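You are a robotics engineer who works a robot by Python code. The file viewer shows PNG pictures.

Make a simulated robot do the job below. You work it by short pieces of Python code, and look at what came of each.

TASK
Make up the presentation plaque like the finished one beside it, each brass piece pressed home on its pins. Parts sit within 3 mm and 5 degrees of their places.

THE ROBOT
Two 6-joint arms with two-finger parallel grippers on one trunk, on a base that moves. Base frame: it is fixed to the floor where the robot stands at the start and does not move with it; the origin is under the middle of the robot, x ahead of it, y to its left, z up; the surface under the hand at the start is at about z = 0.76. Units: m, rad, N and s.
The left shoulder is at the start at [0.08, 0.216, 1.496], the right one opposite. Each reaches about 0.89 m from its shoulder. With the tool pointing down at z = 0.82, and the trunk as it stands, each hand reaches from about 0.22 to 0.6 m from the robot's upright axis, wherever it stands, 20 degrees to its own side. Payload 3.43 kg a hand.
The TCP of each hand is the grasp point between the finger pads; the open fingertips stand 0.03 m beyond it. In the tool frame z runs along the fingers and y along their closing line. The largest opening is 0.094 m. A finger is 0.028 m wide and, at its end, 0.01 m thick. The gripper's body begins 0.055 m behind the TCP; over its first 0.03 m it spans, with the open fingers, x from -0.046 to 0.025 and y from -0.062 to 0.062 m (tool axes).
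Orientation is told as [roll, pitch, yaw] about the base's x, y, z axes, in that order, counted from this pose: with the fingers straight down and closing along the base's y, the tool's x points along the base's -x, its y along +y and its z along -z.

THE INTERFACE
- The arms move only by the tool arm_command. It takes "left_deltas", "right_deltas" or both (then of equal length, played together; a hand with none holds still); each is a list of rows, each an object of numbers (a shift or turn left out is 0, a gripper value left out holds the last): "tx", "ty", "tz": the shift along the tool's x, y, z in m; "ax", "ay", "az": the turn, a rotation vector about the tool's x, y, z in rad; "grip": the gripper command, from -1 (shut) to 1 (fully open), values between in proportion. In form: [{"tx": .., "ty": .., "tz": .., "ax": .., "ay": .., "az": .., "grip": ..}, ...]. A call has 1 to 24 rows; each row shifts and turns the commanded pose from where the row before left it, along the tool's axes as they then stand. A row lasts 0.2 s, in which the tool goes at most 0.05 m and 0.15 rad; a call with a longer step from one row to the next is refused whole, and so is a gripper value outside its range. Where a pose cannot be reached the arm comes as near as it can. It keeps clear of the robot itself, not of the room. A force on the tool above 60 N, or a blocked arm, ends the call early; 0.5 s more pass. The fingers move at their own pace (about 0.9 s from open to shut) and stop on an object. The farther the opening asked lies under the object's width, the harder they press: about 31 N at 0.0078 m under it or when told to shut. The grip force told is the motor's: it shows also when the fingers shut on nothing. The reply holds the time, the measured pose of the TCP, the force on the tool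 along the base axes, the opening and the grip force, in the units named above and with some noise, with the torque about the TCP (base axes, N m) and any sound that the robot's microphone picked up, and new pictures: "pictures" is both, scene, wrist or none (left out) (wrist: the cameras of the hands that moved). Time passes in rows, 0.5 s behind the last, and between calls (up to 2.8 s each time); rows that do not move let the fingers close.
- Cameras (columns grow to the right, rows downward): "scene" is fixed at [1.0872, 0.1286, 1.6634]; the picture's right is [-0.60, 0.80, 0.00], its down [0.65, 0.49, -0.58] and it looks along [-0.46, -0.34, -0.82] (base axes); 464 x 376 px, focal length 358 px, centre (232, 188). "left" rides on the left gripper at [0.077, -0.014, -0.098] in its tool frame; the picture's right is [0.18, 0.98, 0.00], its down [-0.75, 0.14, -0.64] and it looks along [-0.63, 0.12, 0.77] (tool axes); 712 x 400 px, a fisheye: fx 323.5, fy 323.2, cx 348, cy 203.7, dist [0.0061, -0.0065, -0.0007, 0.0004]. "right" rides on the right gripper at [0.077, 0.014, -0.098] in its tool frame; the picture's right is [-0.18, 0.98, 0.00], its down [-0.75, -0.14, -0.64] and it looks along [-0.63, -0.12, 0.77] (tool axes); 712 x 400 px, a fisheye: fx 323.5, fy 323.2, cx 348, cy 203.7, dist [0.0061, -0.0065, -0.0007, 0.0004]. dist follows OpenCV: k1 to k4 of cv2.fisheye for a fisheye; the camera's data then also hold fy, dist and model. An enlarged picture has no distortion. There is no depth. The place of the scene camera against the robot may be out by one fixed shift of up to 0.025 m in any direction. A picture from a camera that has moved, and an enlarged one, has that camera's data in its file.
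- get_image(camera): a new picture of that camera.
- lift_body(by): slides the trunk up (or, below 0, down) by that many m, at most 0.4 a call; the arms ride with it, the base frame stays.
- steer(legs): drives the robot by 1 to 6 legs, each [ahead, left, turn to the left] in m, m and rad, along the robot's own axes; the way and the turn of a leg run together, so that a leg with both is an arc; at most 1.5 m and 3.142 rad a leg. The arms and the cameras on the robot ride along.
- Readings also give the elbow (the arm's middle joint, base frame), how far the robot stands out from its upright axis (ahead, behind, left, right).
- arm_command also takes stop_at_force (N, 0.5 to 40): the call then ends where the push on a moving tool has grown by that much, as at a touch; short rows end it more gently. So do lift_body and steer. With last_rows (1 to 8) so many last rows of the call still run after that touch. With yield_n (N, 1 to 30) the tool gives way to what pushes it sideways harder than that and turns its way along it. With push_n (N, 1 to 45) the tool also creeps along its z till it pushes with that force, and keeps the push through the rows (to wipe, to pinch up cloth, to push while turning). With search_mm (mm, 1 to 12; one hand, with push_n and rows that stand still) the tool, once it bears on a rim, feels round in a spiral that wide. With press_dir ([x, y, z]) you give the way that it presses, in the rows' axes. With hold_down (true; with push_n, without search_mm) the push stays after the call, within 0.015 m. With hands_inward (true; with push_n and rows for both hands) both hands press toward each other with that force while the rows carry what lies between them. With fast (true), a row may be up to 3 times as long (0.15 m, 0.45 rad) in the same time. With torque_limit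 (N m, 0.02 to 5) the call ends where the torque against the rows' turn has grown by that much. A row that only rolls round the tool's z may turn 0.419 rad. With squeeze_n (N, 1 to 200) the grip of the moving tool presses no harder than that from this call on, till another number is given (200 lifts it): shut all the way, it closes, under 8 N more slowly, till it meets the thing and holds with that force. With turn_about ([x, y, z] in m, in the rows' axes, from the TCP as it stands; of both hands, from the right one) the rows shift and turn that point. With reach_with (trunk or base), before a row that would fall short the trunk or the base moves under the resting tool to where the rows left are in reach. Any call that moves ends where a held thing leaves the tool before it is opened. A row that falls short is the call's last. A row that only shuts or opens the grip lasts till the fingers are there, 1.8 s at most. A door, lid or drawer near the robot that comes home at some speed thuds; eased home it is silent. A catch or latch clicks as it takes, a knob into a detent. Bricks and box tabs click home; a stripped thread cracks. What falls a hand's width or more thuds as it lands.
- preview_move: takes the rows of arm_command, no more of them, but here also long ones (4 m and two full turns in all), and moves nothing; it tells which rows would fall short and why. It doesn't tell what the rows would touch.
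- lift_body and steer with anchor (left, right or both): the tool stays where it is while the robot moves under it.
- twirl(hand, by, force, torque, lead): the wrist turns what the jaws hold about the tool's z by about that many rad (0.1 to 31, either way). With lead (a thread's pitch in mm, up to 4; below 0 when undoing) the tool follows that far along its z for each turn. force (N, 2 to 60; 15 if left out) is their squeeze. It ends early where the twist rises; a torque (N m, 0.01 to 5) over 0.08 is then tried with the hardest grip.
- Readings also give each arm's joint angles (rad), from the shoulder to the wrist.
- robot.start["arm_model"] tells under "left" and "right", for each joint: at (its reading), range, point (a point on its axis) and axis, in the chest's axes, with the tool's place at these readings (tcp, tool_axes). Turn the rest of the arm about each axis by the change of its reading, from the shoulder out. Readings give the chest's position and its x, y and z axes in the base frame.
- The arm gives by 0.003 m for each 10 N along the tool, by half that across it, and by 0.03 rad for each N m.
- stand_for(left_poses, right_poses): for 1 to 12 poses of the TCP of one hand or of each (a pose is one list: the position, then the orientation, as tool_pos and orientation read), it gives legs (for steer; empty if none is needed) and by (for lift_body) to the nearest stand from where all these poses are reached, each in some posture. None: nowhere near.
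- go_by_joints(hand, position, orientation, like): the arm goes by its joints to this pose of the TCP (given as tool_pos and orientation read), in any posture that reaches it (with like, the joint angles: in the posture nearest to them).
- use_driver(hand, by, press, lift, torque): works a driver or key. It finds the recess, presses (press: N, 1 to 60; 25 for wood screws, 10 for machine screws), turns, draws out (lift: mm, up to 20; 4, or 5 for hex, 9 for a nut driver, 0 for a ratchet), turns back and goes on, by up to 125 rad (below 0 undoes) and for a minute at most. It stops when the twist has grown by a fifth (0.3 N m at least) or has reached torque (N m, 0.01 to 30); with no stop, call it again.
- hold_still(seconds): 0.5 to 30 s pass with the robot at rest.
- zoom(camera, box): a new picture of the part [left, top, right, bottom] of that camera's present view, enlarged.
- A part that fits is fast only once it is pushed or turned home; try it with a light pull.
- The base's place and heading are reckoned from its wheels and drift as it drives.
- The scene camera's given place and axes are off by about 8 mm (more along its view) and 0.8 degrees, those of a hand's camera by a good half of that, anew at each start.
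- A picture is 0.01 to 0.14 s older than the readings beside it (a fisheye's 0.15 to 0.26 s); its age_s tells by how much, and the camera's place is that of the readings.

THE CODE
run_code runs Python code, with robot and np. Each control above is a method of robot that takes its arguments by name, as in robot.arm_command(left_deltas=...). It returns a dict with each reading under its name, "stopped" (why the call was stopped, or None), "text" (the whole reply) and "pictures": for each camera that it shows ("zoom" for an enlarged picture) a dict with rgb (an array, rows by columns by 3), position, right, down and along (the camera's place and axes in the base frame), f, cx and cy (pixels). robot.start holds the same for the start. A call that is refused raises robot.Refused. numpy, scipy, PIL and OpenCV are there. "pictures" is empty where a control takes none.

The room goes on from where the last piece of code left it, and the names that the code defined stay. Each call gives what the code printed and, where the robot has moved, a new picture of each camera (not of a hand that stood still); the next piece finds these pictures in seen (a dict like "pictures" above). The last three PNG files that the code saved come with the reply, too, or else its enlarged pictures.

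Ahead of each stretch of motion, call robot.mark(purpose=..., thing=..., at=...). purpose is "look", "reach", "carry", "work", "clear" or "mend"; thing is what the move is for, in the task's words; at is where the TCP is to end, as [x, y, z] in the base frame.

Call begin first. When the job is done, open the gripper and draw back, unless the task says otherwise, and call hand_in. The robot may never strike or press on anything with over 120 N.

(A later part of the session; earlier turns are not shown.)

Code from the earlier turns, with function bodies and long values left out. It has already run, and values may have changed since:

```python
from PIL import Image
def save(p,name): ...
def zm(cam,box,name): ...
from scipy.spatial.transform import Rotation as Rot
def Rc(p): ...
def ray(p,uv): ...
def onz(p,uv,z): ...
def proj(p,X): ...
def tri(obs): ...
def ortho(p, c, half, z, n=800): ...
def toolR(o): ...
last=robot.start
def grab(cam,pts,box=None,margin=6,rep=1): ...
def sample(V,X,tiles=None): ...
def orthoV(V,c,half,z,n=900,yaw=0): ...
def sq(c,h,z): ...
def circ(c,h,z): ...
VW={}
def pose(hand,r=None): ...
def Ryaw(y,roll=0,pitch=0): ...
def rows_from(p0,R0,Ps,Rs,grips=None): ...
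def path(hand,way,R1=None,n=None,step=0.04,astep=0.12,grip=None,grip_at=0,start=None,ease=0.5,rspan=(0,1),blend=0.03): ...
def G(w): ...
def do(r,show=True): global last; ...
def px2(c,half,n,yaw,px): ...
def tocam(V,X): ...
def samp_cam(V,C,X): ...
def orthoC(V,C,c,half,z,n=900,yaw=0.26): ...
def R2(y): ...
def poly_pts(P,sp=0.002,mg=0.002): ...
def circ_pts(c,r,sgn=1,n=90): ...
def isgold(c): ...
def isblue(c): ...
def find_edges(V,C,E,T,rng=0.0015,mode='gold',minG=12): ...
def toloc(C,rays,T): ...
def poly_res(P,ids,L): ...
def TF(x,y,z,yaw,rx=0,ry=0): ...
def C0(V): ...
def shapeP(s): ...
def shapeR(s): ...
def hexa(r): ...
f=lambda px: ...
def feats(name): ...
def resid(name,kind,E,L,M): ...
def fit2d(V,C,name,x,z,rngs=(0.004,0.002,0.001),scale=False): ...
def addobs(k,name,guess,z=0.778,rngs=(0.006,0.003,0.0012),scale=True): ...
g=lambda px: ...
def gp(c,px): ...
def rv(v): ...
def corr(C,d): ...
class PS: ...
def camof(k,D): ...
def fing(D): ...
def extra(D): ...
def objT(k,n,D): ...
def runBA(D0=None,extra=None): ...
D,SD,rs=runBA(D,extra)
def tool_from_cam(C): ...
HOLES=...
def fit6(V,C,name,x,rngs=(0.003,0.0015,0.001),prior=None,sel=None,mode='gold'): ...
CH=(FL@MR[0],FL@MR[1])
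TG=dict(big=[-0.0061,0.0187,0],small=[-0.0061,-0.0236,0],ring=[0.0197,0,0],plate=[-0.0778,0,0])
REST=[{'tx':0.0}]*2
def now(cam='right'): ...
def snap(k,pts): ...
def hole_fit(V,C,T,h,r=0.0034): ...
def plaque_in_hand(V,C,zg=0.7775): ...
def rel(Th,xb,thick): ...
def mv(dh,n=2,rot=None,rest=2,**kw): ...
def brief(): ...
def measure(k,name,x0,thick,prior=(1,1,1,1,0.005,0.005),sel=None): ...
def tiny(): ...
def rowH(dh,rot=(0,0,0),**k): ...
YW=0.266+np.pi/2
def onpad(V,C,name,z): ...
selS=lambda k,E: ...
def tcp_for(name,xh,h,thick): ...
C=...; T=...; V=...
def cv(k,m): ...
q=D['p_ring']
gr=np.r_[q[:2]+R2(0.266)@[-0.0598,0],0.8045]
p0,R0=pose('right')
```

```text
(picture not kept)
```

```python
mv([0,0,0.002],n=2,rest=3)
V,C,Th,T,xs2,t,eul=measure('r21','small',[-0.0012,0.0237,-0.0234,-1.56,0,0.005],0.009,sel=selS,prior=(1,1,0.001,1,0.02,0.02)); tiny()
if t[2]<0.0003 and last['right_mean force'][2]<-2.5:
    robot.mark(purpose='clear',thing='small brass peak',at=[0.58,-0.174,0.84])
    do(robot.arm_command(right_deltas=[{'grip':G(0.060)}]),False); brief()
    p0,R0=pose('right')
    rows=path('right',[[p0[0],p0[1],0.858],[gr[0]-0.01,gr[1]-0.05,0.858],[gr[0],gr[1],0.858]],Ryaw(YW),n=12,grip=G(0.030),grip_at=3,blend=0.04)
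    robot.mark(purpose='reach',thing='brass ring',at=[float(v) for v in gr])
    do(robot.arm_command(right_deltas=rows),False); brief()
    do(robot.lift_body(by=-0.032),False); brief()
    do(robot.hold_still(seconds=0.5),False); brief()
    V,C=snap('r22',circ(D['p_ring'][:2],0.08,0.78)+circ(gr[:2],0.11,0.78))
    Tr,T=onpad(V,C,'ring',0.7805)
    Image.fromarray(orthoC(V,C,gr[:2],0.15,0.7805,1001,0.266)).save('o1.png')
```

```text
t 40.6 stopped: None pos [0.5798, -0.1743, 0.81] ori [0.002, -0.002, 1.827] F [-0.3, 0.8, -4.6] mean [-0.13, 0.75, -4.38] M [0.04, -0.06, 0.01] w 0.0478 30.7
 plaque [ 555.3 -158.3  777.7  261.5    1.1    0.1] 0.034 183
 in hand [   -1.3    23.8   -23.  -1560.6    12.8    10.2] 0.014 69
 piece bottom in plaque frame [ -5.75 -23.26  -0.22] [12.4 11.4  5.3] target [-0.00595, -0.0235, 0]
t 41.6 stopped: None pos [0.5794, -0.1735, 0.8128] ori [0.002, -0.002, 1.827] F [0.1, 0.6, -0.3] mean [-0.46, 0.11, -1.78] M [-0.04, -0.01, 0.0] w 0.0604 0.2
t 44.4 stopped: None pos [0.5797, 0.1218, 0.857] ori [0.003, 0.004, 1.835] F [0.3, 0.8, -0.5] mean None M [-0.01, -0.01, 0.0] w 0.03 0.0
t 45.5 stopped: None pos [0.5795, 0.1204, 0.8256] ori [0.002, 0.002, 1.835] F [-0.4, -0.1, -1.1] mean None M [0.01, -0.01, 0.01] w 0.03 0.0
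t 46.0 stopped: None pos [0.5798, 0.1204, 0.8251] ori [0.003, 0.002, 1.835] F [0.2, -0.6, -0.2] mean [-0.01, -0.05, -0.04] M [0.02, 0.02, 0.01] w 0.03 0.3
ring [635.9 140.3 779.5 260.    2.8   0.4] 0.042 212 in hand [  2.1 -59.7 -43.9] [    6.2    -2.  -1574. ]
at 46 s; pictures: scene, right, left, t.png, o1.png
```

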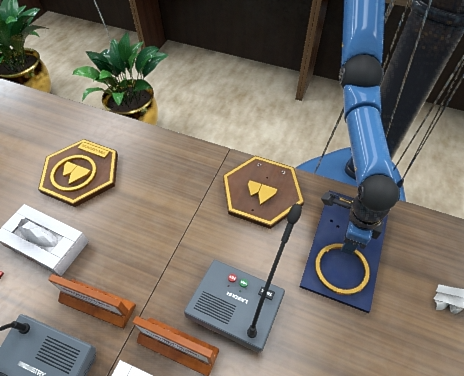

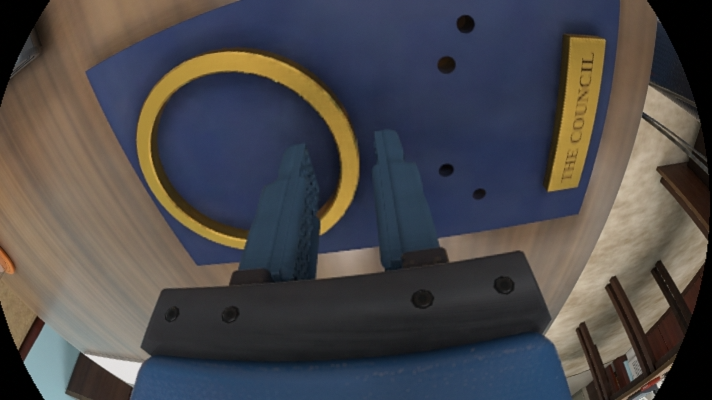

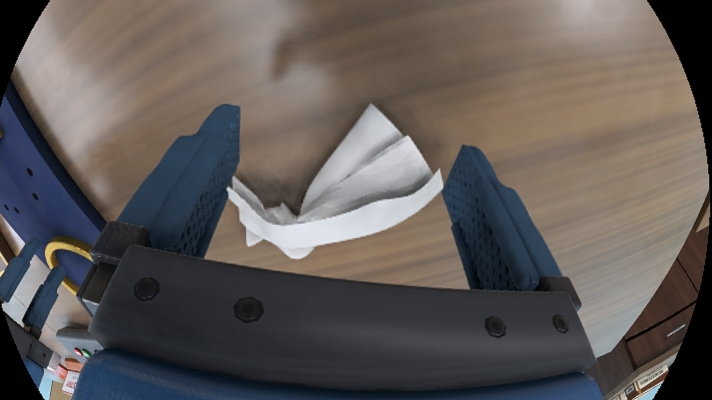

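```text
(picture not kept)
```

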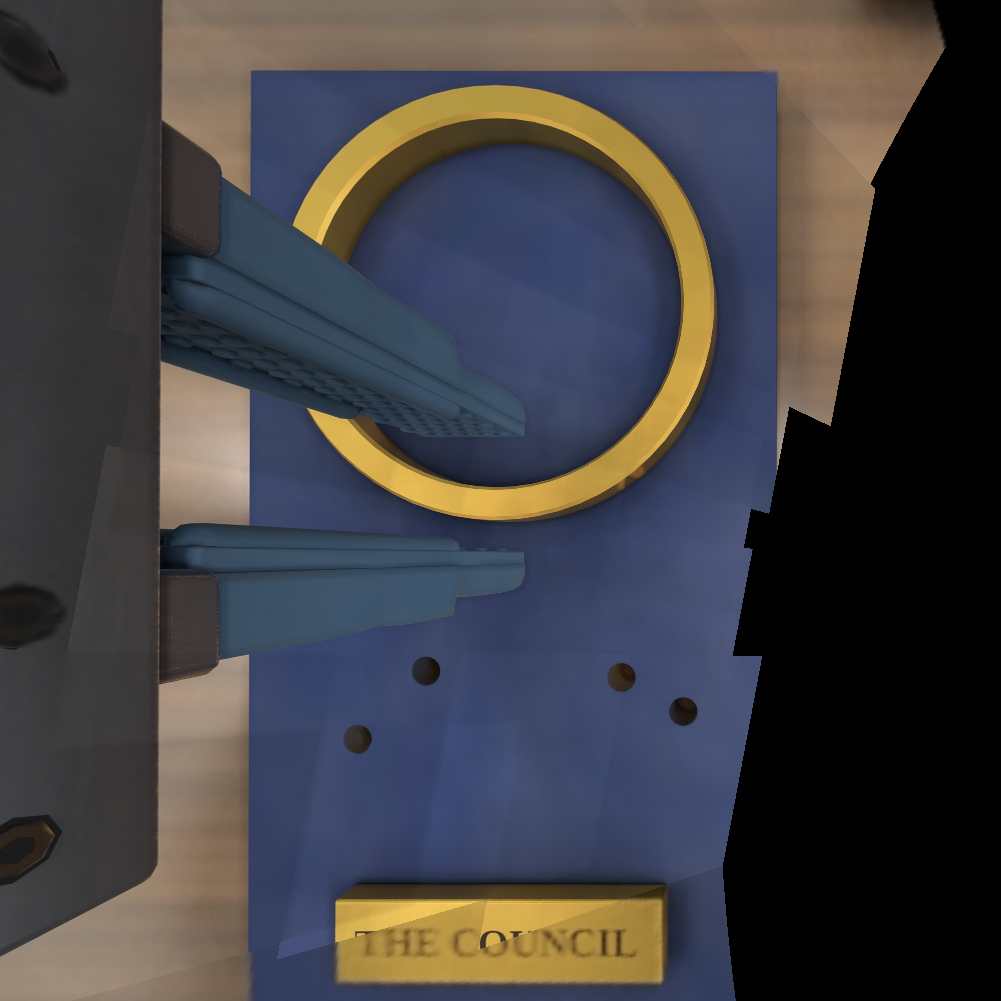

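```python
rows=[rowH([0.0018,0,-0.008]),rowH([0,0,-0.009]),rowH([0,0,-0.0042])]+REST
do(robot.arm_command(right_deltas=rows,stop_at_force=6),False); brief()
V,C=snap('r23',circ(D['p_ring'][:2],0.08,0.78)+circ(gr[:2],0.11,0.78))
Tr,T=onpad(V,C,'ring',0.7805)
Image.fromarray(orthoC(V,CH,[0,-0.03],0.13,-0.0315,1001,-np.pi/2)).save('o1.png')
```

```text
t 47.4 stopped: None pos [0.5792, 0.1246, 0.8039] ori [0.003, 0.002, 1.835] F [-0.2, -0.5, 0.1] mean [0.64, -0.23, 0.23] M [0.0, 0.01, -0.01] w 0.03 0.1
ring [636.3 139.8 780.2 260.    6.5  -7.3] 0.103 207 in hand [ -0.1 -60.1 -23.2] [   10.     -8.1 -1575.5]
at 47 s; pictures: scene, right, o1.png
```

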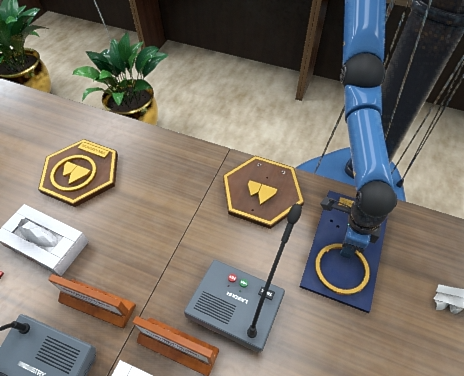

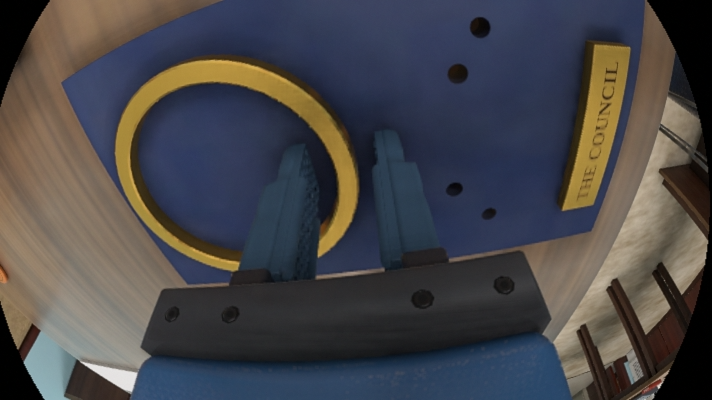

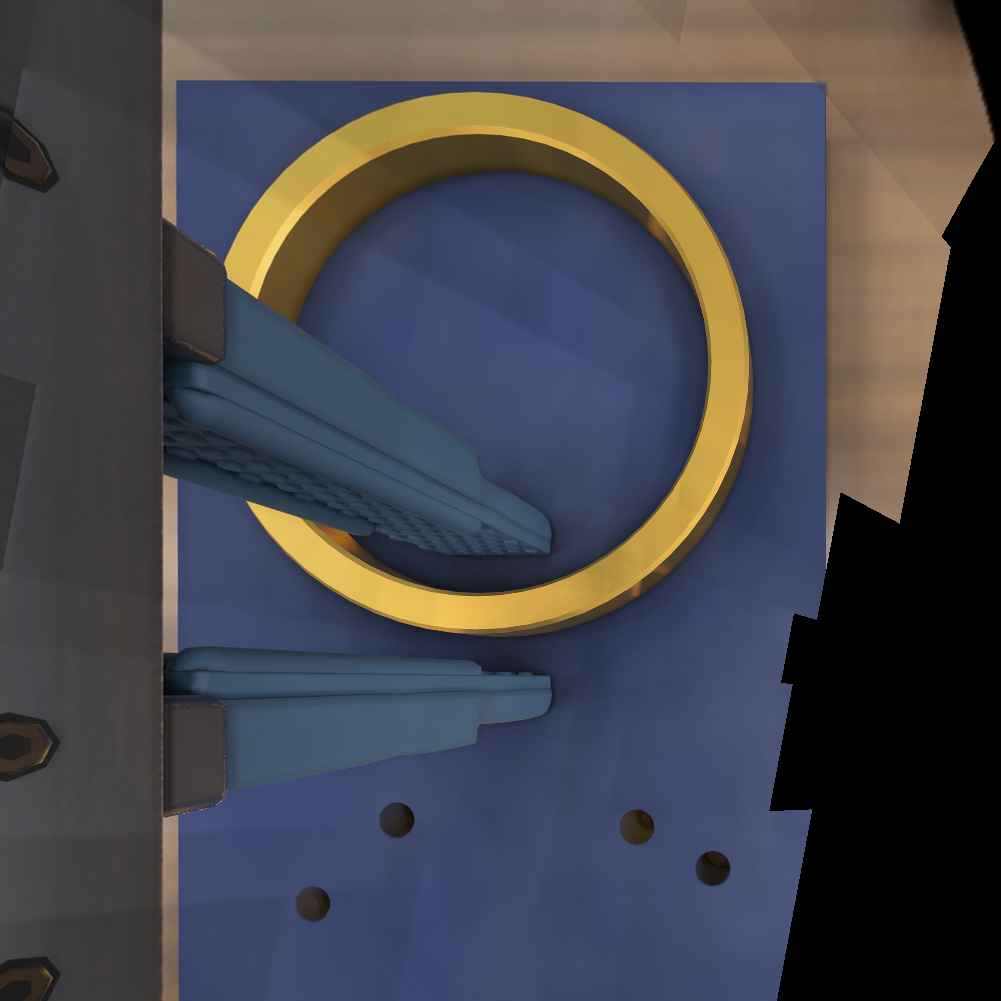

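```python
do(robot.arm_command(right_deltas=[{'grip':-1}]),False); brief()
V,C=snap('r24',circ(D['p_ring'][:2],0.08,0.78)+circ(gr[:2],0.11,0.78))
xr,sd,ob,e,n=fit6(V,CH,'ring',[0,-0.06,-0.023,-np.pi/2,0,0],prior=[1,1,1,1e-4,0.05,0.05]); print((xr*1e3).round(1),e,n)
if 0.007<last['right_gripper_width']<0.015:
    robot.mark(purpose='carry',thing='brass ring',at=[0.517,-0.169,0.81])
    do(robot.arm_command(right_deltas=[rowH([0,0,0.004]),rowH([0,0,0.008]),rowH([0,0,0.012]),rowH([0,0,0.008])]+REST),False); brief()
    V,C=snap('r25',circ(D['p_ring'][:2],0.09,0.78)+circ(D['p_ring'][:2],0.09,0.815)+circ(gr[:2],0.11,0.78))
    xr,sd,ob,e,n=fit6(V,CH,'ring',xr,rngs=(0.006,0.003,0.0015,0.001),prior=[1,1,1,1e-4,0.1,0.1]); print((xr*1e3).round(1),e,n)
    Image.fromarray(orthoC(V,CH,[0,-0.04],0.13,-0.0635,1001,-np.pi/2)).save('o1.png')
```

```text
t 48.2 stopped: None pos [0.5791, 0.1243, 0.8034] ori [0.002, 0.002, 1.836] F [-0.4, -0.1, -0.8] mean [-0.13, -0.03, 0.12] M [0.02, 0.01, -0.01] w 0.0117 31.3
[    0.3   -59.3   -22.7 -1570.8     5.4    -9. ] 0.115 189
t 49.5 stopped: None pos [0.5798, 0.1243, 0.8369] ori [0.009, 0.002, 1.836] F [0.4, 0.1, -2.8] mean [0.19, -0.27, -2.96] M [-0.03, 0.19, 0.03] w 0.0116 31.0
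[    0.5   -60.    -23.4 -1570.8     8.      4.7] 0.069 180
at 50 s; pictures: scene, right, o1.png
```

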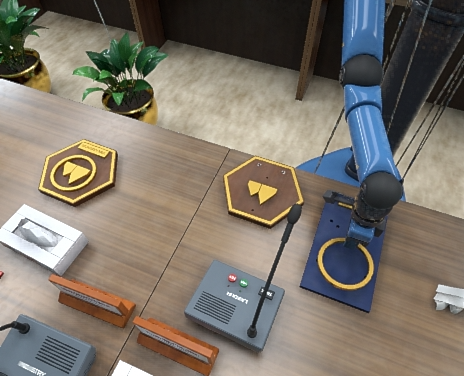

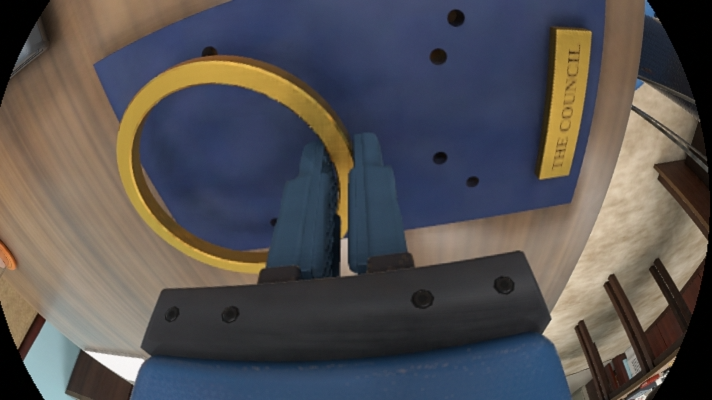

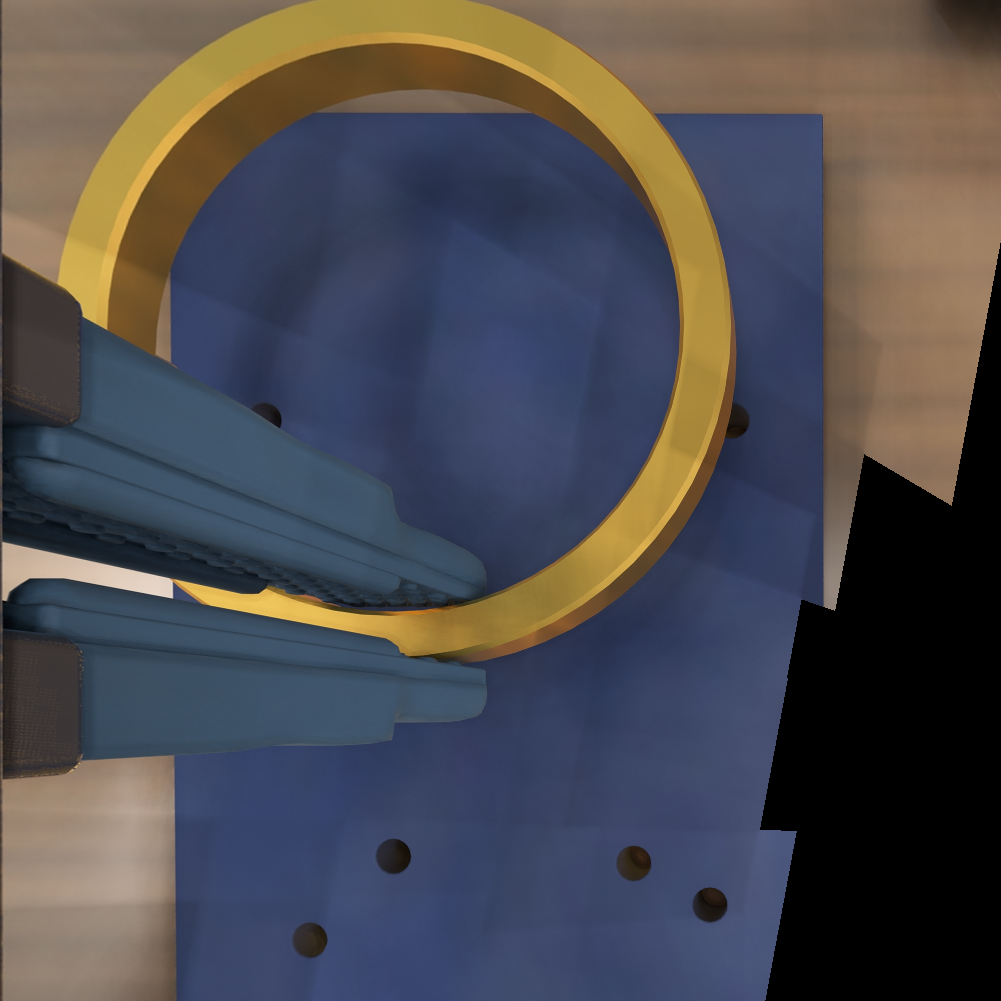

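```python
Tp=TF(0,0,-0.0635,-np.pi/2)
for px in [(264,419),(732,420.5)]:
    h=np.array([0.04+(500-px[1])*0.00026,(500-px[0])*0.00026]); print(h)
PQ=np.array([0.5562,-0.158,0.7775,0.263])
yw=PQ[3]
base=PQ[:2]+R2(PQ[3])@np.array(TG['ring'][:2]); tgt=np.r_[base-R2(yw)@xr[:2],PQ[2]+0.0135+0.009+0.0235]; print(tgt)
p0,R0=pose('right')
rows=path('right',[[0.565,0.06,0.848],[tgt[0],tgt[1],0.848],tgt],Ryaw(yw),n=17,rspan=(0,0.9),ease=0.35,blend=0.03)+REST
print(max(np.linalg.norm([r.get('ax',0),r.get('ay',0),r.get('az',0)]) for r in rows),robot.preview_move(right_deltas=rows)['text'])
robot.mark(purpose='carry',thing='brass ring',at=[float(tgt[0]),float(tgt[1]),0.813])
do(robot.arm_command(right_deltas=rows),False); brief()
def measure(k,name,x0,thick,prior=(1,1,1,1,0.005,0.005),sel=None,rngs=(0.003,0.0015,0.001)):
    q=D['p_hex']; V,C=snap(k,circ(q[:2],0.125,0.78)+circ(q[:2],0.09,0.80))
    Th,T=plaque_in_hand(V,C)
    xb,sd,ob,e,n=fit6(V,CH,name,x0,prior=prior,sel=sel,rngs=rngs); print(' in hand',(xb*1e3).round(1),e,n)
    R,t=rel(Th,xb,thick); eul=Rot.from_matrix(R).as_euler('xyz'); print(' piece bottom in plaque frame',(t*1e3).round(2),(eul*1e3).round(1),'target',TG[name])
    return V,C,Th,T,xb,t,eul
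V,C,Th,T,xr2,t,eul=measure('r26','ring',[xr[0],xr[1],xr[2],0,0,0],0.009,prior=(1,1,1,1e-4,0.05,0.05))
Image.fromarray(orthoC(V,C,T[1][:2],0.125,T[1][2],1001,T and 0.263)).save('o1.png')
```

```text
[0.06106 0.06136]
[ 0.06067 -0.06032]
[ 0.55909134 -0.0950476   0.8235    ]
0.12074096880322664 every row is in reach
t 53.4 stopped: None pos [0.5581, -0.0968, 0.8214] ori [-0.002, -0.011, 0.26] F [0.1, 0.6, -2.8] mean [0.11, -0.31, -3.43] M [0.19, 0.03, -0.03] w 0.0117 31.5
 plaque [ 555.4 -157.5  778.2  254.2   -1.3   -2.7] 0.029 230
 in hand [  0.5 -60.  -23.5  -0.    9.6  -5.5] 0.055 172
 piece bottom in plaque frame [18.61 -1.03 10.18] [  8.8 -11.4   3.1] target [0.0197, 0, 0]
at 53 s; pictures: scene, right, o1.png
```

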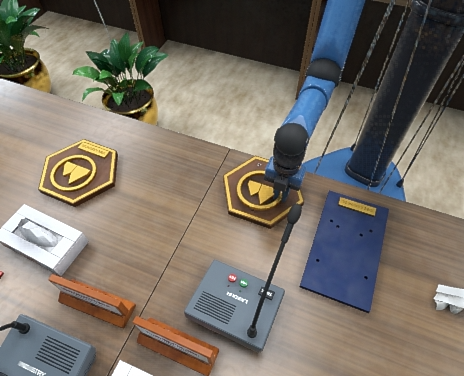

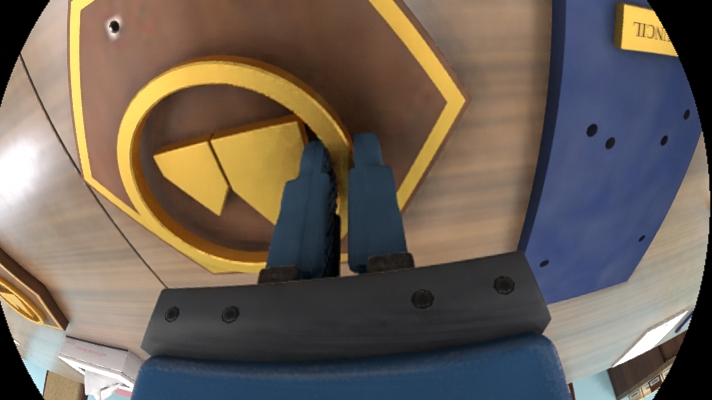

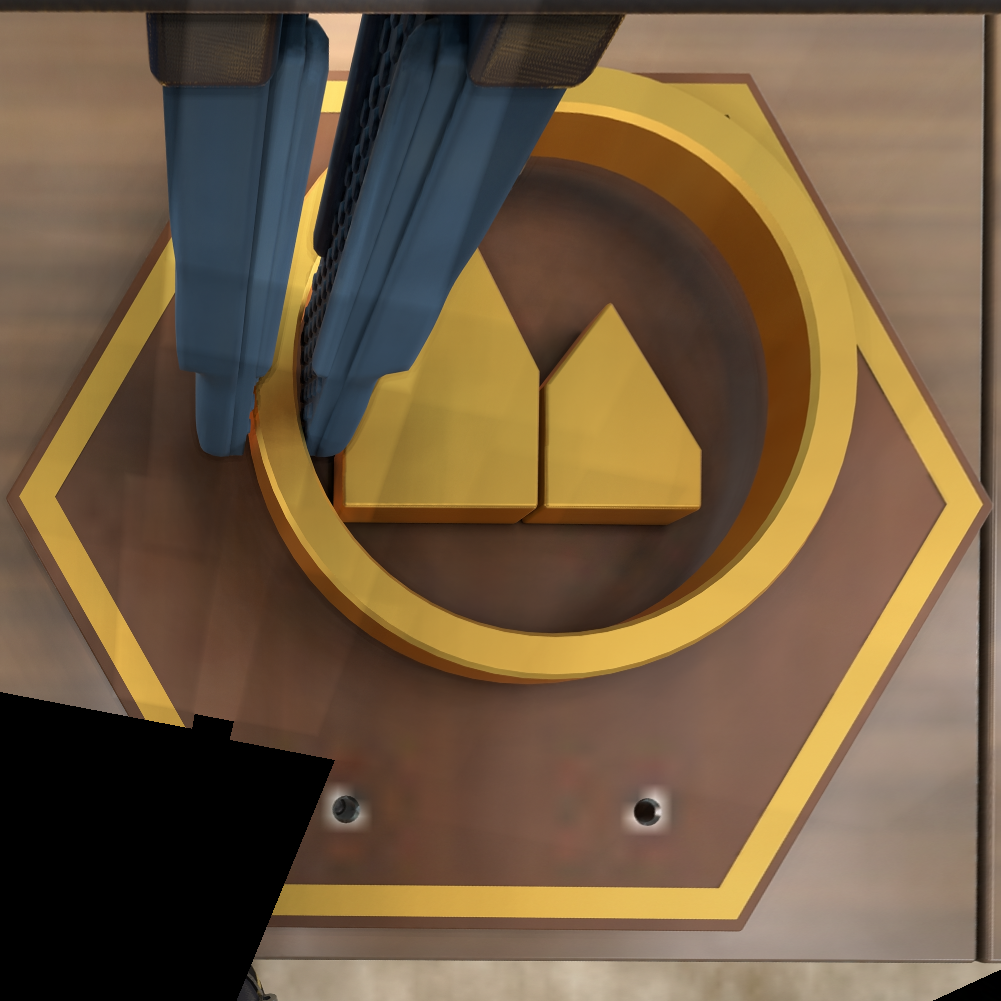

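```python
mv([0.0011,0.0008,0],n=1,rot=[0,0.006,-0.002])
V,C,Th,T,xr2,t,eul=measure('r27','ring',[xr[0],xr[1],xr[2],0,0,0],0.009,prior=(1,1,1,1e-4,0.05,0.05))
a=robot.zoom(camera='right',box=[260,95,390,225])['pictures']['zoom']; save(a,'o1.png')
VW['s3']=grab('scene',circ([0.575,-0.153],0.08,0.80))
Image.fromarray(orthoC(VW['s3'],corr(C0(VW['s3']),D['m_scene']),T[1][:2]+R2(0.255)@[0.03,0],0.08,0.7785,801,0.255)).save('o2.png')
```

```text
t 54.1 stopped: None pos [0.56, -0.0938, 0.821] ori [0.0, -0.002, 0.26] F [0.1, -0.5, -3.3] mean [0.07, 0.45, -3.45] M [0.18, 0.04, -0.01] w 0.0117 30.9
 plaque [ 556.8 -158.9  777.2  260.3    0.3    0.7] 0.031 231
 in hand [  0.6 -60.  -23.6  -0.    8.7  -5.9] 0.067 178
 piece bottom in plaque frame [19.74  0.37 10.12] [ 8.9 -5.8 -2.2] target [0.0197, 0, 0]
at 54 s; pictures: scene, o1.png, o2.png
```

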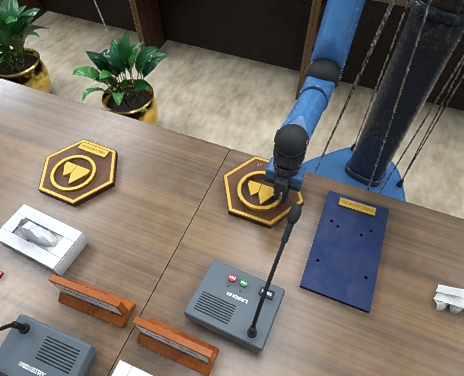

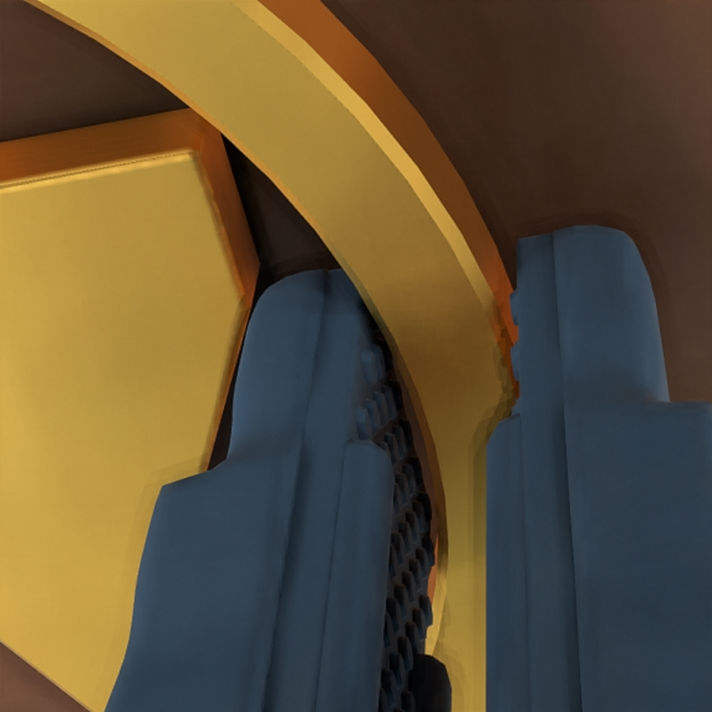

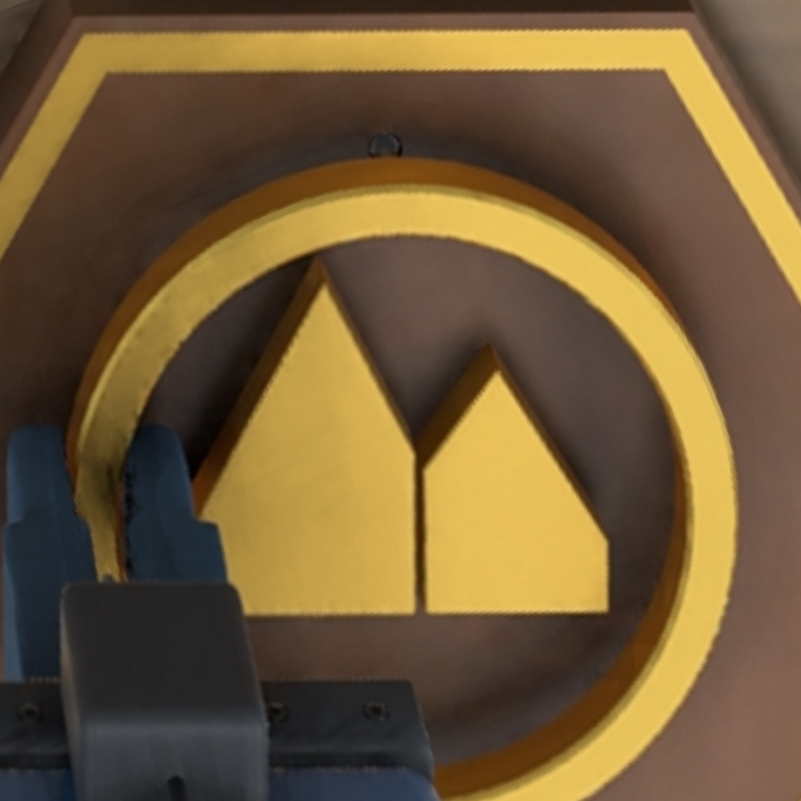

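```python
rows=[rowH([0,0,-0.0015])]*7
do(robot.arm_command(right_deltas=rows,stop_at_force=5),False); brief()
V,C,Th,T,xr2,t,eul=measure('r28','ring',[xr[0],xr[1],xr[2],0,0,0],0.009,prior=(1,1,1,1e-4,0.05,0.05)); tiny()
```

```text
t 55.8 stopped: stopped in row 6 (right hand): the force on the tool changed by as much as was asked; the commanded pose now lies on the row's line, as far along as the tool got pos [0.5592, -0.0937, 0.817] ori [-0.007, 0.001, 0.259] F [0.8, -0.9, -3.6] mean None M [0.15, -0.02, -0.01] w 0.0117 31.3
   > stopped in row 6 (right hand): the force on the tool changed by as much as was asked; the commanded pose now lies on the row's line, as far along as the tool got
 plaque [ 557.3 -158.1  777.8  263.9    1.7    0.4] 0.03 237
 in hand [  0.4 -60.  -23.1   0.    1.2  -3.9] 0.071 175
 piece bottom in plaque frame [19.39 -0.12  6.62] [-7.3 -3.6 -4.3] target [0.0197, 0, 0]
at 56 s; pictures: scene, right, t.png
```

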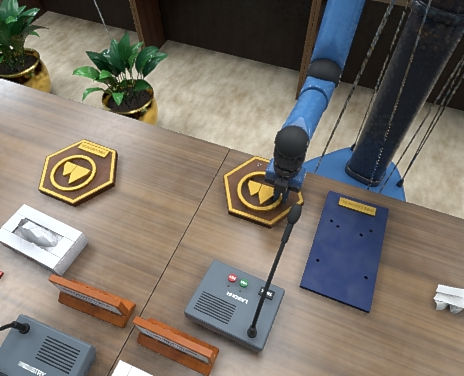

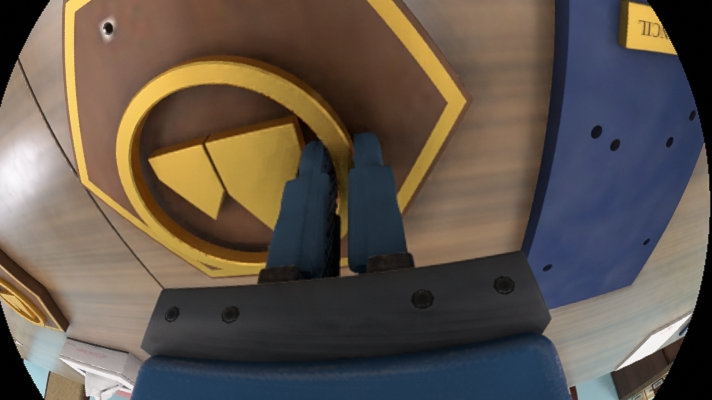

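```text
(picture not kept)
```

```python
robot.mark(purpose='work',thing='brass ring: start it on its pins',at=[0.5592,-0.0937,0.813])
rows=[rowH([0.0001,0,0],[0.005,0,0.001])]*3+[{'tx':0.0}]*5
do(robot.arm_command(right_deltas=rows,push_n=10),False); brief()
V,C,Th,T,xr2,t,eul=measure('r29','ring',xr2,0.009,prior=(1,1,1,1e-4,0.1,0.1),rngs=(0.005,0.003,0.0015,0.001))
Image.fromarray(orthoC(V,C,T[1][:2],0.125,T[1][2],1001,0.26)).save('o1.png')
```

```text
t 57.5 stopped: None pos [0.5602, -0.0943, 0.8128] ori [-0.005, -0.003, 0.258] F [-1.0, -2.8, 5.4] mean [-0.54, -1.45, 5.03] M [-0.36, -0.08, -0.06] w 0.0117 31.0
 plaque [ 555.2 -157.7  776.6  261.    -0.9    0.7] 0.03 241
 in hand [  0.4 -59.9 -21.7  -0.  -20.8   1.8] 0.06 174
 piece bottom in plaque frame [19.91  0.06  4.65] [-22.5  -0.8  -3.7] target [0.0197, 0, 0]
at 58 s; pictures: scene, right, o1.png
```

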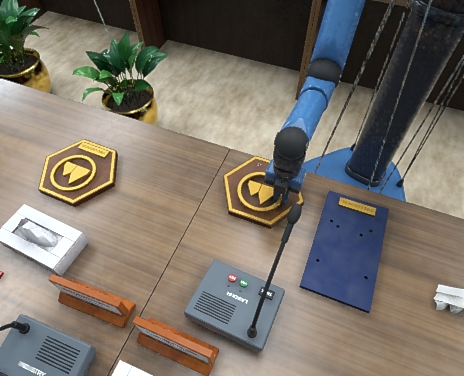

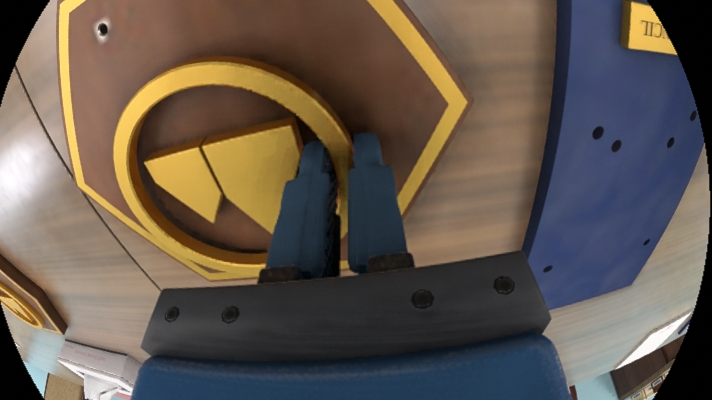

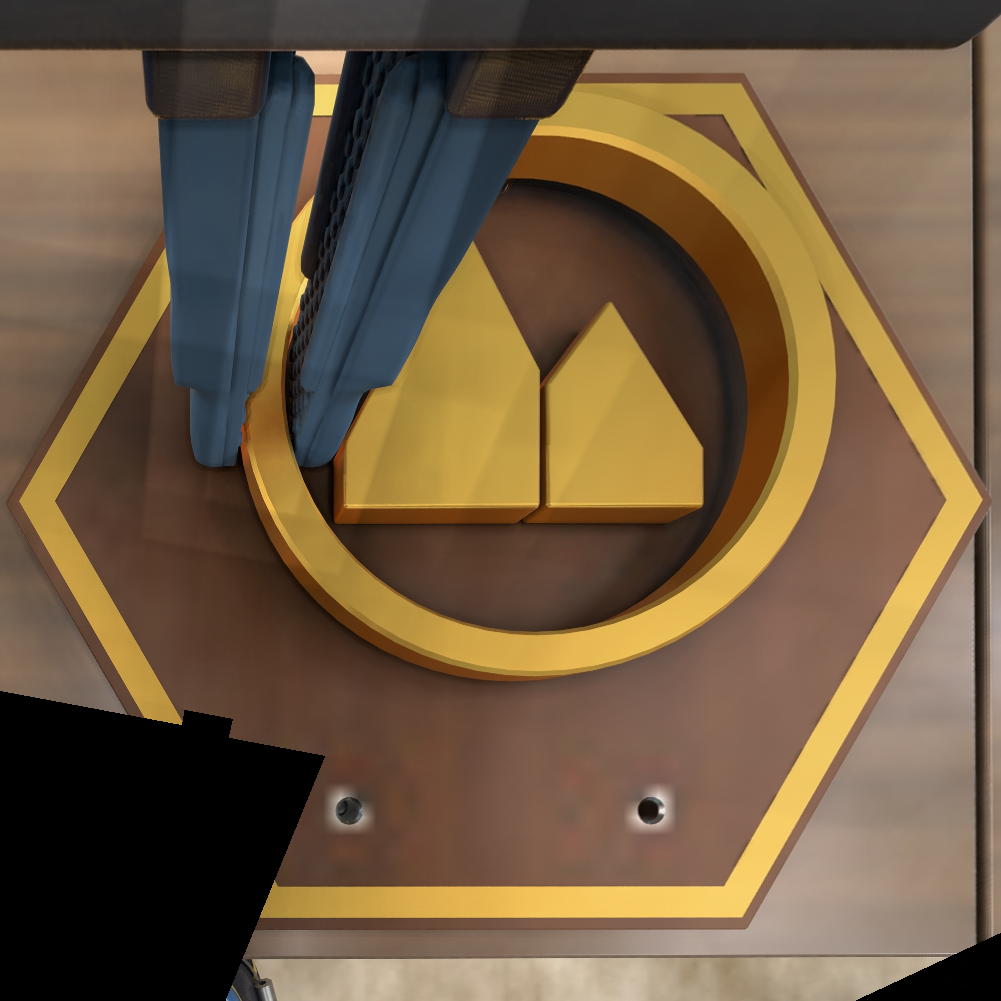

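```python
PQ=np.array([0.5562,-0.158,0.7772,0.2612])
robot.mark(purpose='clear',thing='brass ring',at=[0.56,-0.094,0.835])
do(robot.arm_command(right_deltas=[rowH([0,0.0004,0.003],[-0.012,0,0]),{'grip':G(0.0162)}]),False); brief()
V,C,Th,T,xr2,t,eul=measure('r30','ring',xr2,0.009,prior=(1,1,1,1e-4,0.1,0.1),rngs=(0.005,0.003,0.0015,0.001))
far=np.r_[PQ[:2]+R2(PQ[3])@HOLES['ring'][0],0.829]; near=np.r_[PQ[:2]+R2(PQ[3])@HOLES['ring'][1],0.829]; print(far,near)
if t[2]<0.0065:
    p0,R0=pose('right')
    rows=[rowH([0,0,0.005]),rowH([0,0,0.012])]
    rows+=path('right',[[p0[0]+0.02,p0[1]-0.01,0.842],[far[0],far[1],0.84],far],Ryaw(PQ[3]),n=6,start=(p0+[0,0,0.017],R0),grip=-1,grip_at=1,blend=0.015)+REST
    robot.mark(purpose='reach',thing='brass ring, over its far pin',at=[float(far[0]),float(far[1]),0.82])
    do(robot.arm_command(right_deltas=rows),False); brief()
    def ring_on_plaque(k,name='ring',h=0.013,prior=(1,1,1,1e-4,0.1,0.1),sel=None):
        q=D['p_hex']; V,C=snap(k,circ(q[:2],0.125,0.78)+circ(q[:2],0.09,0.80))
        Th,T=plaque_in_hand(V,C); print(' TCP in plaque frame',(-Th[0].T@Th[1]*1e3).round(1))
        Cp=(T[0].T@(C[0]-T[1]),T[0].T@C[1])
        x,sd,ob,e,n=fit6(V,Cp,name,[*TG[name][:2],h,0,0,0],prior=prior,rngs=(0.005,0.003,0.0015,0.001),sel=sel); print(' ',name,'top',(x*1e3).round(1),e,n)
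        return V,C,Th,T,Cp,x
    V,C,Th,T,Cp,x=ring_on_plaque('r31')
    Image.fromarray(orthoC(V,Cp,[0,0],0.125,0,901,0)).save('o1.png')
```

```text
t 58.4 stopped: None pos [0.558, -0.0943, 0.811] ori [0.004, 0.001, 0.261] F [0.7, -0.2, 0.6] mean None M [0.01, -0.02, 0.03] w 0.0157 0.1
 plaque [ 556.5 -158.   776.6  263.1    5.4   -0.3] 0.03 241
 in hand [  1.1 -60.6 -20.3  -0.  -26.8   1. ] 0.05 175
 piece bottom in plaque frame [19.98  0.17  4.33] [-26.9   2.2  -2.7] target [0.0197, 0, 0]
[ 0.6339695  -0.13721168  0.829     ] [ 0.51649408 -0.16861367  0.829     ]
t 60.5 stopped: None pos [0.6332, -0.1383, 0.8296] ori [-0.001, -0.001, 0.262] F [-0.2, 0.3, -0.3] mean [-0.15, -0.08, -0.06] M [-0.03, 0.01, 0.02] w 0.0002 24.5
 plaque [ 556.1 -156.7  776.9  261.6   -0.8   -3.7] 0.031 172
 TCP in plaque frame [79.9  0.5 51.7]
  ring top [ 20.    0.5  13.3  -0.  -25.4   4.9] 0.018 155
at 61 s; pictures: scene, right, o1.png
```

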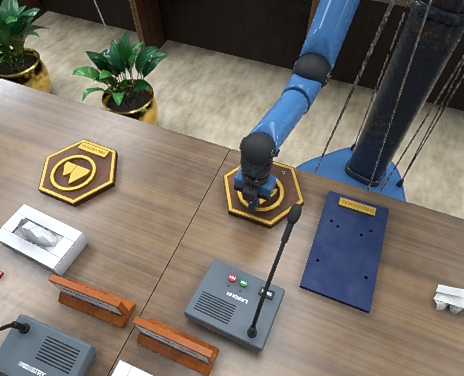

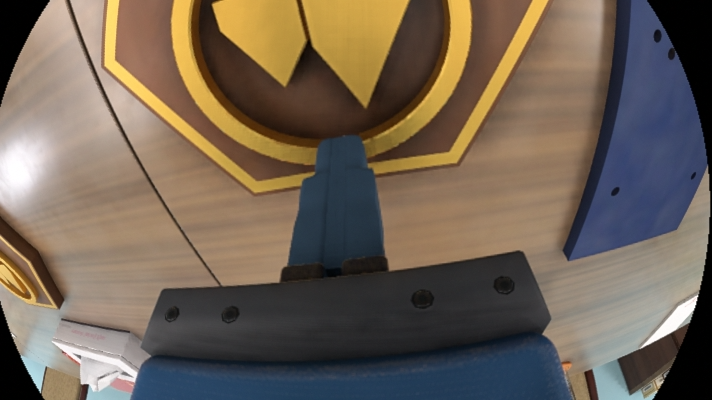

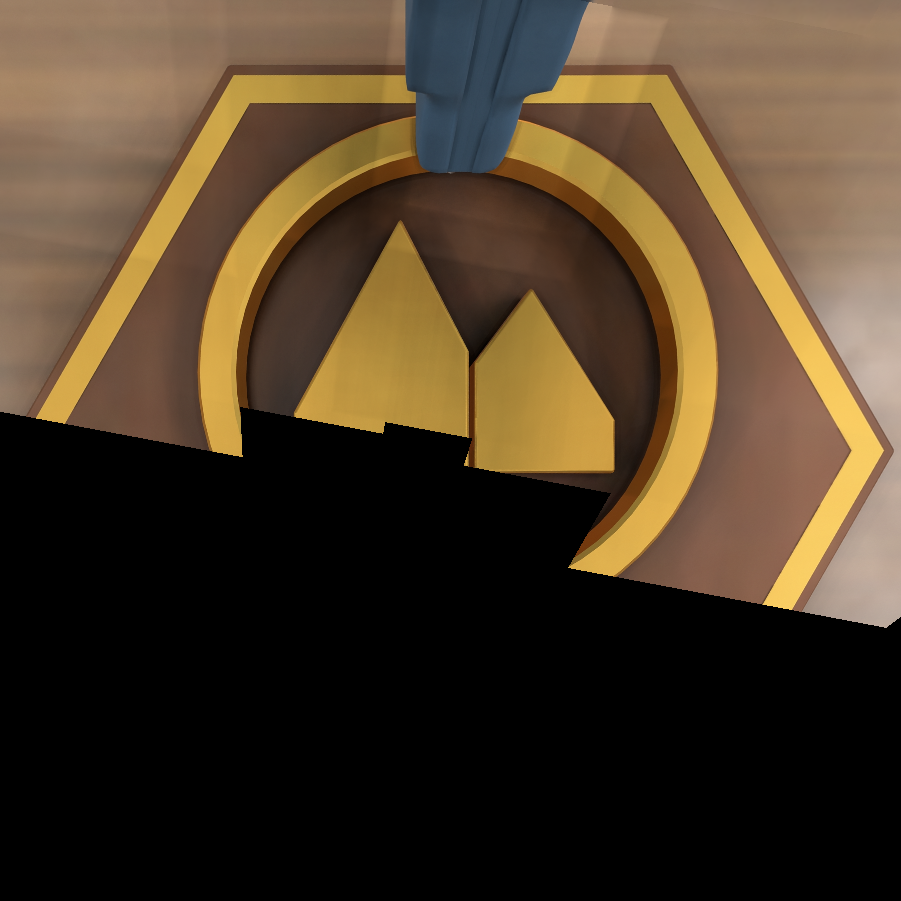

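```python
robot.mark(purpose='work',thing='brass ring: press the far pin home',at=[float(far[0]),float(far[1]),0.816])
do(robot.arm_command(right_deltas=[rowH([0.0006,-0.0005,-0.004]),rowH([0,0,-0.004])]),False); brief()
do(robot.arm_command(right_deltas=[{'tx':0.0}]*9,push_n=25),False); brief()
V,C,Th,T,Cp,x=ring_on_plaque('r32',h=0.011)
Image.fromarray(orthoC(V,Cp,[0.03,0],0.1,0,901,0)).save('o1.png')
```

```text
t 61.3 stopped: None pos [0.6356, -0.1366, 0.8245] ori [-0.001, -0.001, 0.26] F [0.3, -1.4, 2.6] mean None M [-0.01, -0.02, -0.03] w 0.0002 24.2
t 63.2 stopped: None pos [0.6369, -0.1367, 0.8204] ori [-0.004, -0.007, 0.26] F [-2.7, -2.9, 26.1] mean [-1.77, -2.36, 19.55] M [-0.09, 0.29, -0.01] w 0.0002 24.2
 plaque [ 555.7 -158.4  777.7  261.6    1.4    0.1] 0.035 172
 TCP in plaque frame [81.9 -0.8 41.6]
  ring top [20.6 -0.1 11.  -0.   1.6 39.1] 0.042 157
at 63 s; pictures: scene, right, o1.png
```

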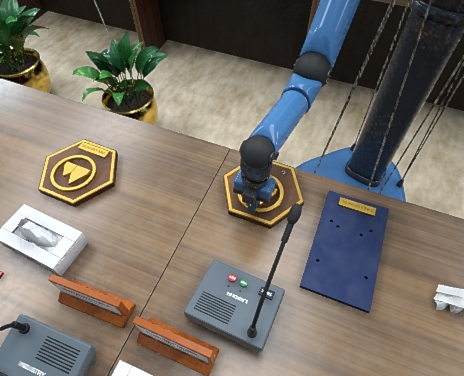

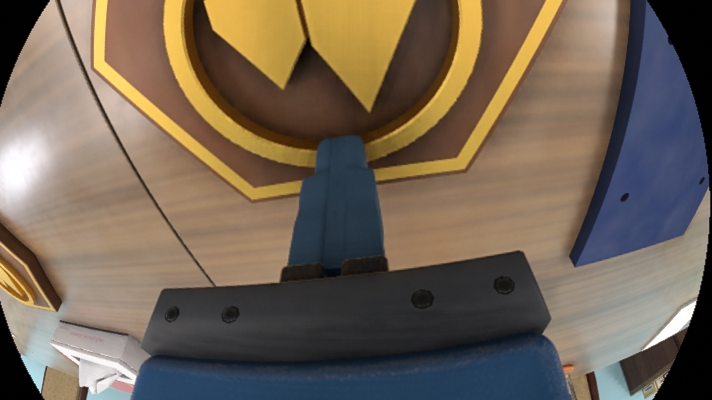

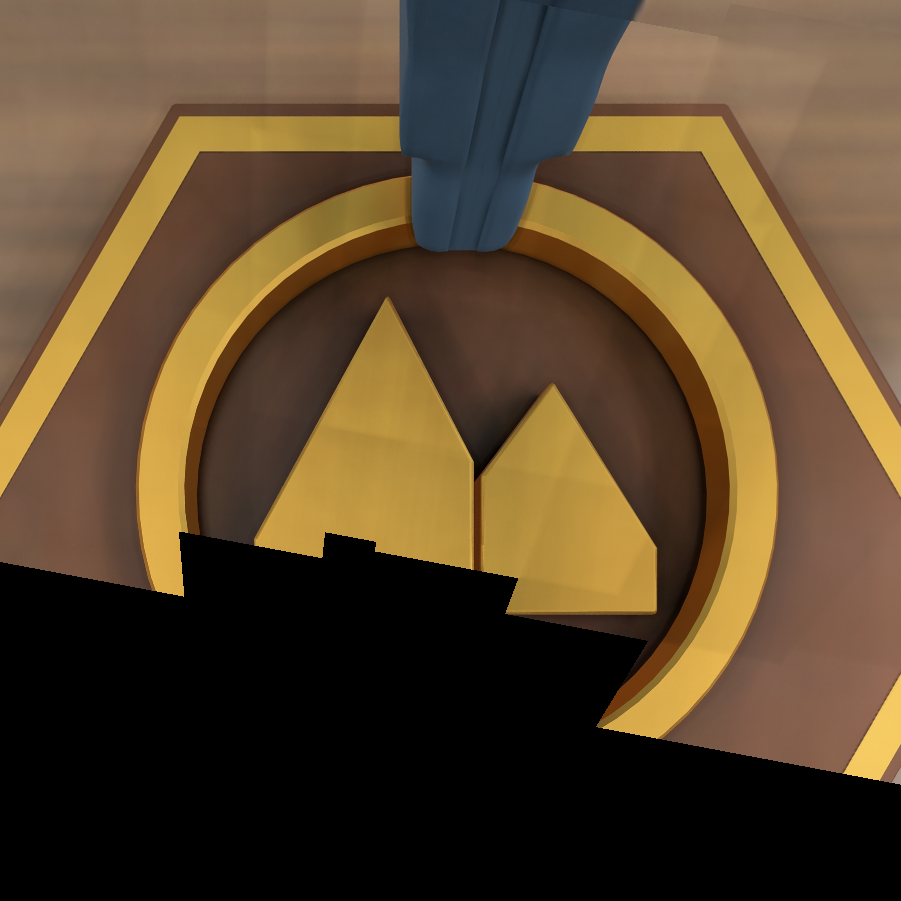

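```python
p0,R0=pose('right'); pc=p0+[0,0,-0.013]
rows=[rowH([0,0,0.013]),rowH([0,0,0.012])]
rows+=path('right',[[p0[0]-0.02,p0[1]-0.005,0.842],[near[0],near[1],0.842],[near[0],near[1],0.8265]],Ryaw(PQ[3]),n=6,start=(p0+[-0.001,0,0.012],Ryaw(0.261)),blend=0.015)+REST
robot.mark(purpose='reach',thing='brass ring, over its near pin',at=[float(near[0]),float(near[1]),0.825])
do(robot.arm_command(right_deltas=rows),False); brief()
V,C,Th,T,Cp,x=ring_on_plaque('r33',h=0.011)
Image.fromarray(orthoC(V,Cp,[-0.01,0],0.1,0,901,0)).save('o1.png')
```

```text
t 65.6 stopped: None pos [0.5163, -0.1693, 0.8255] ori [-0.003, 0.0, 0.263] F [-1.0, -0.1, 1.0] mean [0.16, -0.18, -0.02] M [0.01, 0.02, -0.01] w 0.0002 24.5
 plaque [ 556.2 -158.4  778.   261.3    0.2   -0.9] 0.035 242
 TCP in plaque frame [-42.3  -0.5  46.5]
  ring top [20.6  0.  11.1  0.  -1.9 38.6] 0.023 135
at 66 s; pictures: scene, right, o1.png
```

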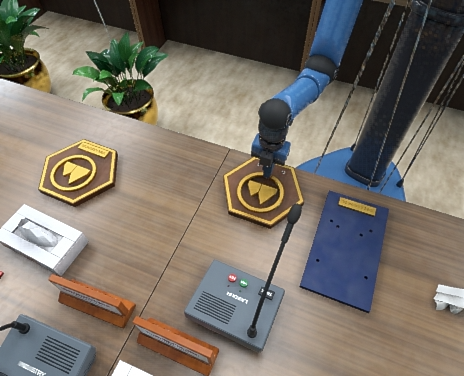

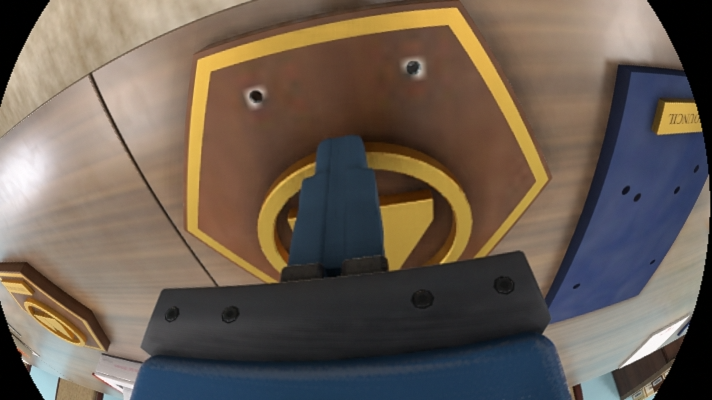

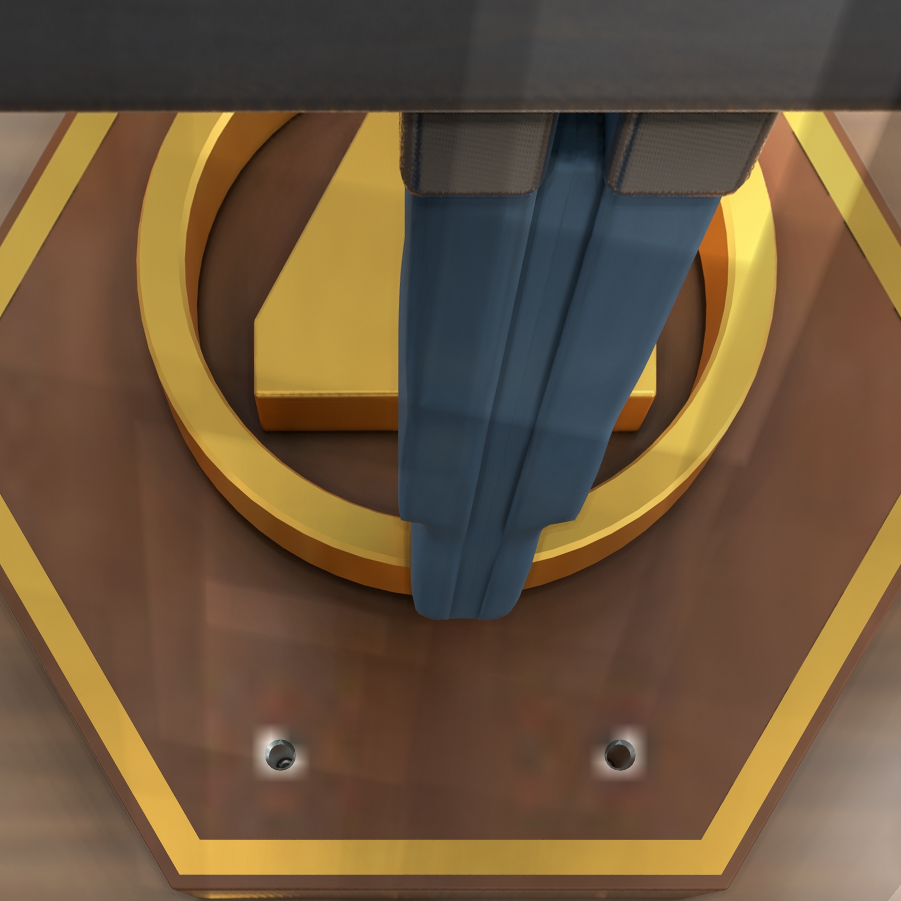

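```python
robot.mark(purpose='work',thing='brass ring: press the near pin home',at=[float(near[0]),float(near[1]),0.82])
do(robot.arm_command(right_deltas=[{'tx':0.0}]*10,push_n=25),False); brief()
V,C,Th,T,Cp,x=ring_on_plaque('r34',h=0.009)
Image.fromarray(orthoC(V,Cp,[-0.01,0],0.1,0,901,0)).save('o1.png')
```

```text
t 67.8 stopped: None pos [0.5158, -0.1694, 0.8196] ori [-0.005, -0.004, 0.26] F [-6.1, -2.7, 23.5] mean [-3.97, -2.19, 19.5] M [-0.02, 0.24, 0.03] w 0.0002 24.3
   > heard: snap
 plaque [ 556.5 -157.1  778.1  261.7    2.3   -1.9] 0.034 235
 TCP in plaque frame [-42.7  -0.5  41.2]
  ring top [20.   0.   8.6  0.  -0.4 -1.3] 0.023 134
at 68 s; pictures: scene, right, o1.png
```

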